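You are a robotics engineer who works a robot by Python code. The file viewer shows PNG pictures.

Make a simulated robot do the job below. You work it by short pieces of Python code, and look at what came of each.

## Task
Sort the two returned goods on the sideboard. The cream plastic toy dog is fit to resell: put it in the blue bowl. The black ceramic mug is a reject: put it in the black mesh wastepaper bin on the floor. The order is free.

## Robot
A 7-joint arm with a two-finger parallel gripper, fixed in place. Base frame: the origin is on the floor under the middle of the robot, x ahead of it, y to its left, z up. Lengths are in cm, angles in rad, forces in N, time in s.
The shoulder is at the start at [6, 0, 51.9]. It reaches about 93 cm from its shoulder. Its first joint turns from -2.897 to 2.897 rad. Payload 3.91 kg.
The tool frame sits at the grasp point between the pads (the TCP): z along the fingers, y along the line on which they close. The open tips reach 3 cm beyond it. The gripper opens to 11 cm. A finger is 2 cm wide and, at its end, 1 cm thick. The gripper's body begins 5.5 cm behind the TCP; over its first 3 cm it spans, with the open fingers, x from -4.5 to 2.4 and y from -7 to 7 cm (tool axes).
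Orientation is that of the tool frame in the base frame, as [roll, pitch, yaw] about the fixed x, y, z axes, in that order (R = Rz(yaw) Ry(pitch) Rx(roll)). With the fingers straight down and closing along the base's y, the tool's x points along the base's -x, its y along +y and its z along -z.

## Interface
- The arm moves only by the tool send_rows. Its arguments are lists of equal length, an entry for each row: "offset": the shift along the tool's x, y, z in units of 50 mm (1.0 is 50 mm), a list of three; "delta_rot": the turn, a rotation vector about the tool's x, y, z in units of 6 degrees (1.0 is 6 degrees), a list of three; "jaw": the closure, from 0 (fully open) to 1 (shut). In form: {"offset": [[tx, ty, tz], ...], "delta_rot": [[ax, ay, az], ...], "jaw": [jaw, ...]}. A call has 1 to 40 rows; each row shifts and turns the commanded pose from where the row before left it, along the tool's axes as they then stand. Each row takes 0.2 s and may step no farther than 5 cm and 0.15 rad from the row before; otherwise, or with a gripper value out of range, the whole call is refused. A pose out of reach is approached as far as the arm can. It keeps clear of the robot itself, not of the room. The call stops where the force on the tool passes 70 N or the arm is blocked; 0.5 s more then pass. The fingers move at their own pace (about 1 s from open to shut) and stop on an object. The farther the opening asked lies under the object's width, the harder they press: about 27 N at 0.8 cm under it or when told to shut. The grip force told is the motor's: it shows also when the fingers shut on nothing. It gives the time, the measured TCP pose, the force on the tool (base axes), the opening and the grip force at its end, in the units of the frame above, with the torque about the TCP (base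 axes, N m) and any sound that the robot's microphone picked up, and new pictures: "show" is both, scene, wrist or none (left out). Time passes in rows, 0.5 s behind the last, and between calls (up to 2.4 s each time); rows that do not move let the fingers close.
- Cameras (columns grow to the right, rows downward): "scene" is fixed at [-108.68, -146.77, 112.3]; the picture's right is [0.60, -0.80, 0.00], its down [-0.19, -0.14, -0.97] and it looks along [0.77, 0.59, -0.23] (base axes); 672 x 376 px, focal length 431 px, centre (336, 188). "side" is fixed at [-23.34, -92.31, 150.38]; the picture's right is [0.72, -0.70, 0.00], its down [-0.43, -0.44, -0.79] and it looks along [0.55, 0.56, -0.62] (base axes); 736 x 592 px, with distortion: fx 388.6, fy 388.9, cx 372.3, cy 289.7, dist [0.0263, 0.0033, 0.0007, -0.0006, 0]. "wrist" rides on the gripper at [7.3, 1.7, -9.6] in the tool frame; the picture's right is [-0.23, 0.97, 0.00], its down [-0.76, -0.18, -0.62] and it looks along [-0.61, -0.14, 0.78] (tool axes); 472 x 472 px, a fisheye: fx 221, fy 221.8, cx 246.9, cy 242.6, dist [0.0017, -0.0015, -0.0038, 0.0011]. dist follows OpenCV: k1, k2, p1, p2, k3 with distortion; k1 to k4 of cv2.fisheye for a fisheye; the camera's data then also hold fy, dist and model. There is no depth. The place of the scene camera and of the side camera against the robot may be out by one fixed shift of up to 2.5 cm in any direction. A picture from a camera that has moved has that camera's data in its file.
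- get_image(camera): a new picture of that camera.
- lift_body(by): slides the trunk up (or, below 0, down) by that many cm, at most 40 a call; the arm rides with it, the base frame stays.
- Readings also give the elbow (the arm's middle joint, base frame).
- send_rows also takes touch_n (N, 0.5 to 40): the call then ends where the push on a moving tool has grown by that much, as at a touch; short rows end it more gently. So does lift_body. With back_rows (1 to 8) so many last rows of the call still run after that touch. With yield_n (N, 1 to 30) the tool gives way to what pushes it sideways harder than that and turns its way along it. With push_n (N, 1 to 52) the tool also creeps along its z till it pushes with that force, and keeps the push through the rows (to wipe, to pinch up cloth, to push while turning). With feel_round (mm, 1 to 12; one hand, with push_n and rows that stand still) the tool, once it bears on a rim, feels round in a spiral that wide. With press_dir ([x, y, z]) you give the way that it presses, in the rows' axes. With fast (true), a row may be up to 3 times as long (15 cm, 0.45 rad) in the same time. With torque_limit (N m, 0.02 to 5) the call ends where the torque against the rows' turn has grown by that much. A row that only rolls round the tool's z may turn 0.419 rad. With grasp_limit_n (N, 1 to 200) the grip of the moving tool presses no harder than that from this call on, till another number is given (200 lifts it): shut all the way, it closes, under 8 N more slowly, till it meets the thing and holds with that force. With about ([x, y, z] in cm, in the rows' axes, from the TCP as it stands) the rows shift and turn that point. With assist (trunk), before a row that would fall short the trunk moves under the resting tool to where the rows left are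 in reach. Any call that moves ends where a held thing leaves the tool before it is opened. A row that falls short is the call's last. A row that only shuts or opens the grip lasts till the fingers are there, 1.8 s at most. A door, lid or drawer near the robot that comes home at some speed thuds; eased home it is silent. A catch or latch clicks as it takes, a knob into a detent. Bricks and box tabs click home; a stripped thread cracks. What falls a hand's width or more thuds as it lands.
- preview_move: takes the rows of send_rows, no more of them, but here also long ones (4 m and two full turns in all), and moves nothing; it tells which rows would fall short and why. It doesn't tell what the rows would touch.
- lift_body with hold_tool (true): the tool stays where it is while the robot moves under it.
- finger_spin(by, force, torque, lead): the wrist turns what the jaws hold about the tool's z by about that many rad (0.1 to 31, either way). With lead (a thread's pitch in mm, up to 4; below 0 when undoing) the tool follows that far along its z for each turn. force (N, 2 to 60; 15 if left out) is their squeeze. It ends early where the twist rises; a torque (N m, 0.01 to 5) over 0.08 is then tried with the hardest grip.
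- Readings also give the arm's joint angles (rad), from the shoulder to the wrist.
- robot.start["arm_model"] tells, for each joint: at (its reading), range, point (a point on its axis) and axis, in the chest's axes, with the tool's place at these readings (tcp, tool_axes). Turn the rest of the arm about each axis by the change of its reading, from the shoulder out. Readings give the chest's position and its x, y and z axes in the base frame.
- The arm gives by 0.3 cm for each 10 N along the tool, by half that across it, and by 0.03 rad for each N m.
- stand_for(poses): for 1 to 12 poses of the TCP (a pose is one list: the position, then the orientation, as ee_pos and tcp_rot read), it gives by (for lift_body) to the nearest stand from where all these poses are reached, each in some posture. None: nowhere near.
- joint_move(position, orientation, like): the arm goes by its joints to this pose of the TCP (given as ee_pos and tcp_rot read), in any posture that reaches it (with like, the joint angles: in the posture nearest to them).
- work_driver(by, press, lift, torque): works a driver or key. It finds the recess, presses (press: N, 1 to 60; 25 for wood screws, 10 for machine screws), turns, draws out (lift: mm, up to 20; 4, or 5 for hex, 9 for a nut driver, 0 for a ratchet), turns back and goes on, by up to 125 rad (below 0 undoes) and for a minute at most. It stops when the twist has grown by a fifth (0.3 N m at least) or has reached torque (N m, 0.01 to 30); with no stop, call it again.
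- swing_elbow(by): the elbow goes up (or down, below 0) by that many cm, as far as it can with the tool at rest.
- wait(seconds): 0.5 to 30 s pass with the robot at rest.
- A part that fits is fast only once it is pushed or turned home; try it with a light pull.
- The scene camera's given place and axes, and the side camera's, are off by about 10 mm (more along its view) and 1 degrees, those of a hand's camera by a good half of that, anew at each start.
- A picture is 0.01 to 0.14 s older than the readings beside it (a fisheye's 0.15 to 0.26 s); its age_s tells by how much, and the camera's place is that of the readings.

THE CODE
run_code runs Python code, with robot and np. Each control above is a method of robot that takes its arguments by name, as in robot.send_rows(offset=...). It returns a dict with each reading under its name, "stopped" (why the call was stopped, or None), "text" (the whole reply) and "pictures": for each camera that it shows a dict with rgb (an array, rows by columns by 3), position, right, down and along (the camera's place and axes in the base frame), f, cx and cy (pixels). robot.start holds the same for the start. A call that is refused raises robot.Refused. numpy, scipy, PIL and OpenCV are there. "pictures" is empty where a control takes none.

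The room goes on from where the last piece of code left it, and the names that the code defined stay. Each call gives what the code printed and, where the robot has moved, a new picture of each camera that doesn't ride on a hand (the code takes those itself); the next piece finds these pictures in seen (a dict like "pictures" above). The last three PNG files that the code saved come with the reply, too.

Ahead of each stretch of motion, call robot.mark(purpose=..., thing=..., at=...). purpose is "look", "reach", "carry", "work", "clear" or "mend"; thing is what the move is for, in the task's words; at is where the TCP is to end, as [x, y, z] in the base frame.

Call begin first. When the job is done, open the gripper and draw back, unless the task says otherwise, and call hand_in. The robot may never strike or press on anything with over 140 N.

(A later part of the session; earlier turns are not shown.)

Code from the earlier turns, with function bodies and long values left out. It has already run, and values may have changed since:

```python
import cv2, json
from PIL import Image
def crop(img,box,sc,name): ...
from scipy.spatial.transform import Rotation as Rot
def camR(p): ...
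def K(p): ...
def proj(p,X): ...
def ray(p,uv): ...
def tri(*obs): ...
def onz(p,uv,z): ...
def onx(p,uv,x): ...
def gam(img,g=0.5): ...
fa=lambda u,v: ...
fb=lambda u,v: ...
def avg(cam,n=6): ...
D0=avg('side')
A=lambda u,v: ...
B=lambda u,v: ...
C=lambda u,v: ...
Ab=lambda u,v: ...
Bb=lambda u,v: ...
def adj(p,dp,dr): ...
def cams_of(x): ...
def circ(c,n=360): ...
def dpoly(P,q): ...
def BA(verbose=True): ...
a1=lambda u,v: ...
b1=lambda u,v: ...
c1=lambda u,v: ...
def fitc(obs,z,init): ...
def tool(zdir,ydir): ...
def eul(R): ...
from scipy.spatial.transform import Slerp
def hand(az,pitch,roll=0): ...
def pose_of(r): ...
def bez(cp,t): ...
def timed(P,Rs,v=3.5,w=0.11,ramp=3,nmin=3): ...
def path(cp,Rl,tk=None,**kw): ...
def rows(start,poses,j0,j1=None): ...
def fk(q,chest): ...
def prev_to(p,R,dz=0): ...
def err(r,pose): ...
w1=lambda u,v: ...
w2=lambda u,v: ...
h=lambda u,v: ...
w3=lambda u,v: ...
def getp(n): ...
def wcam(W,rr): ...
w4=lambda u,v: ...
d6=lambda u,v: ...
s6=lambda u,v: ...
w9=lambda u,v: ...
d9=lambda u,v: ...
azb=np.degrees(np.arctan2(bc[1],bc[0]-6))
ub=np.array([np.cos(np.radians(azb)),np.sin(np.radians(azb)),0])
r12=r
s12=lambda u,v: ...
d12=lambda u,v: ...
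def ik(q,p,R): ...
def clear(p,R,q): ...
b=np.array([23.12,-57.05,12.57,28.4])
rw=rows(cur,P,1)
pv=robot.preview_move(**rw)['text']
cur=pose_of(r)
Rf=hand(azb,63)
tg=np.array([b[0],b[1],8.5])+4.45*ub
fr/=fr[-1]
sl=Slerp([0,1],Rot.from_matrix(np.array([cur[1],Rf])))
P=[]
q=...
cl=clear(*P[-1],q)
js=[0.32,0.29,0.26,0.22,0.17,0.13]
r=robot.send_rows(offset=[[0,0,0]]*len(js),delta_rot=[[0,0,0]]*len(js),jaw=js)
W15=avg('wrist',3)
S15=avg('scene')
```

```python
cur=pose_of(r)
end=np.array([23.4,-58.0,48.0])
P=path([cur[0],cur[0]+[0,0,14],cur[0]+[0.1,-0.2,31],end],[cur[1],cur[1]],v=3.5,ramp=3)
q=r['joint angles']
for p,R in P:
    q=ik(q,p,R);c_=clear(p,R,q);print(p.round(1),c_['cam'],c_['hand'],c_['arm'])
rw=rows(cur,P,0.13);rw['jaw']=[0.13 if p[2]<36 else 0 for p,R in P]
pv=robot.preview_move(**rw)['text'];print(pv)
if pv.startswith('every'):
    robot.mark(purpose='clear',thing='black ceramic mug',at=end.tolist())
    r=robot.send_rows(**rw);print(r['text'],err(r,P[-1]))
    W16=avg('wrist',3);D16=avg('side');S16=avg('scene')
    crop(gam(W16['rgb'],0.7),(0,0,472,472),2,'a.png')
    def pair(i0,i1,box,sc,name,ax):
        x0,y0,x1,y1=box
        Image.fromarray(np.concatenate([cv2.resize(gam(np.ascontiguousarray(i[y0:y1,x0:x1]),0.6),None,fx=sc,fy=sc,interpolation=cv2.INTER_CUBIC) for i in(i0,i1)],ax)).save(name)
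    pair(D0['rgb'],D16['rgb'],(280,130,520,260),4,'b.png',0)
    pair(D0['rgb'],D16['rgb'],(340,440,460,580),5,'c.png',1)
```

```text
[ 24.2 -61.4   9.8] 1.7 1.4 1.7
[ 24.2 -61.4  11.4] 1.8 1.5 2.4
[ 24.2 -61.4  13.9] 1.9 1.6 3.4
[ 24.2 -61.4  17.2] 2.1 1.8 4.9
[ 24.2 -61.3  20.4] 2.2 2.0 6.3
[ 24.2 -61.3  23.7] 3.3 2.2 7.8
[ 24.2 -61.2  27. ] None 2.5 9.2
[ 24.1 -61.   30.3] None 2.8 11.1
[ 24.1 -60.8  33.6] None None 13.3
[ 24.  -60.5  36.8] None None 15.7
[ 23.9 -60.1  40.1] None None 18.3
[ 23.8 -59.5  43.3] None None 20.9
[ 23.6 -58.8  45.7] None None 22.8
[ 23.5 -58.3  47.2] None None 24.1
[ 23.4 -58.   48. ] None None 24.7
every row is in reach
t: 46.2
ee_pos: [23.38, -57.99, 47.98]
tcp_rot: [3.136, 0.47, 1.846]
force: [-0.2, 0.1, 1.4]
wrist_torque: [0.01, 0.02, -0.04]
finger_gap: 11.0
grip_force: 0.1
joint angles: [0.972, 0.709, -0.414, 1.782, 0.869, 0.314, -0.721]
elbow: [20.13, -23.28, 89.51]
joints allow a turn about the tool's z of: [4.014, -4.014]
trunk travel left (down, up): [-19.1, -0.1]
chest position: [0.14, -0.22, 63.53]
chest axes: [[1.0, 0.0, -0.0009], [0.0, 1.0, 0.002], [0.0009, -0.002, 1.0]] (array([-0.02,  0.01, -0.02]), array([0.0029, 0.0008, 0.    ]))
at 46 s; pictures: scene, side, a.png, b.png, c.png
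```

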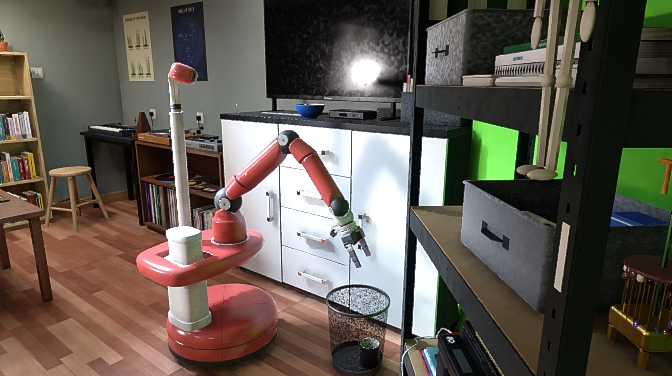

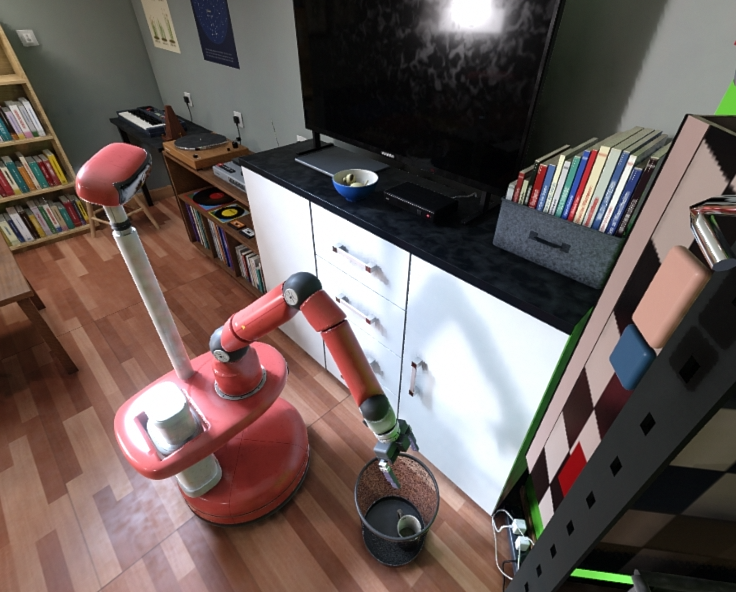

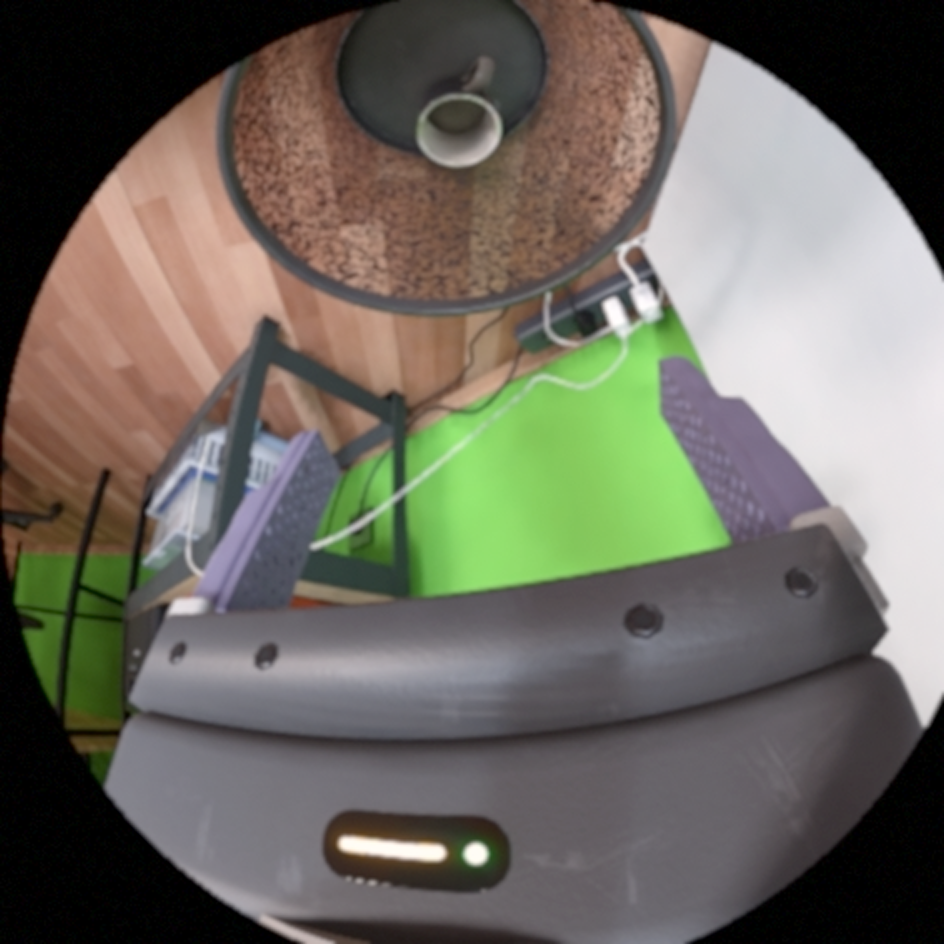

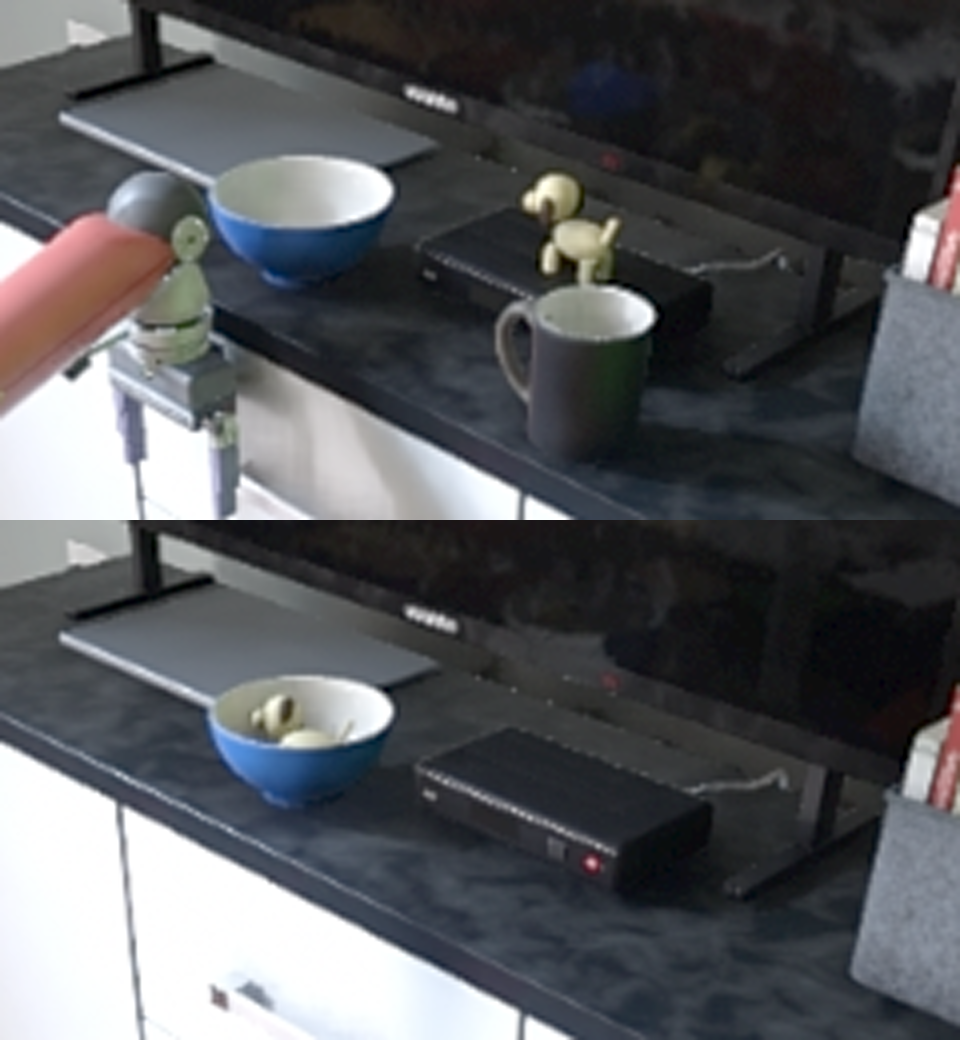

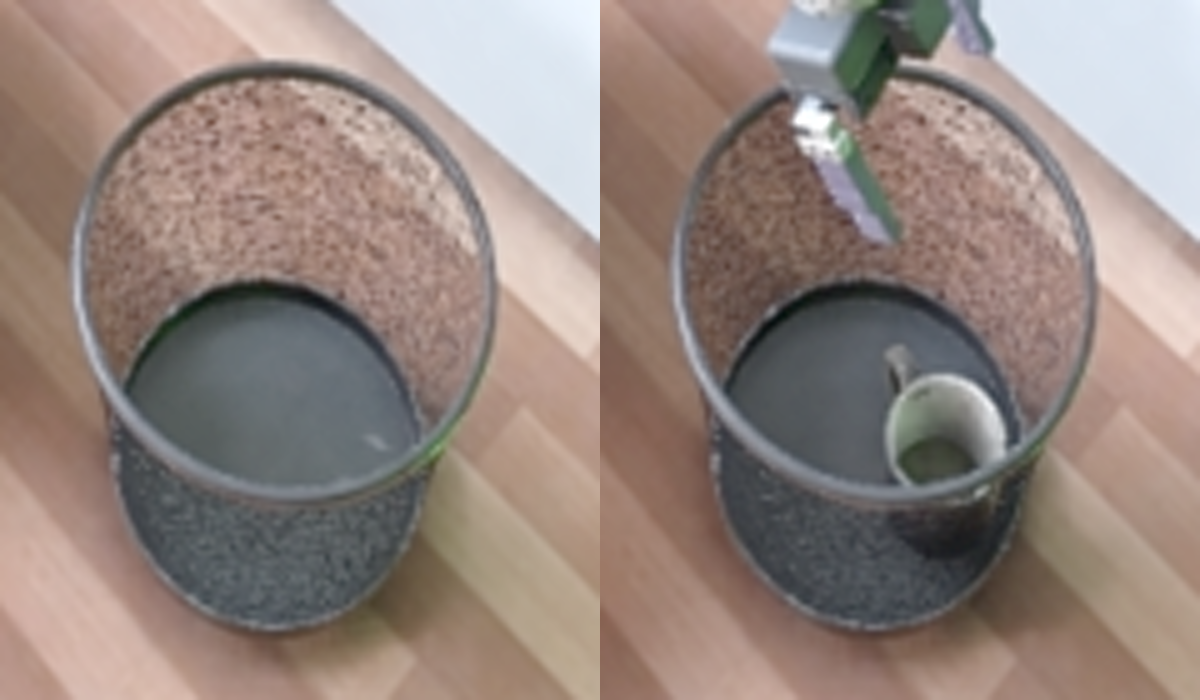

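Request:
hand_in()

```text
Handed in.
```

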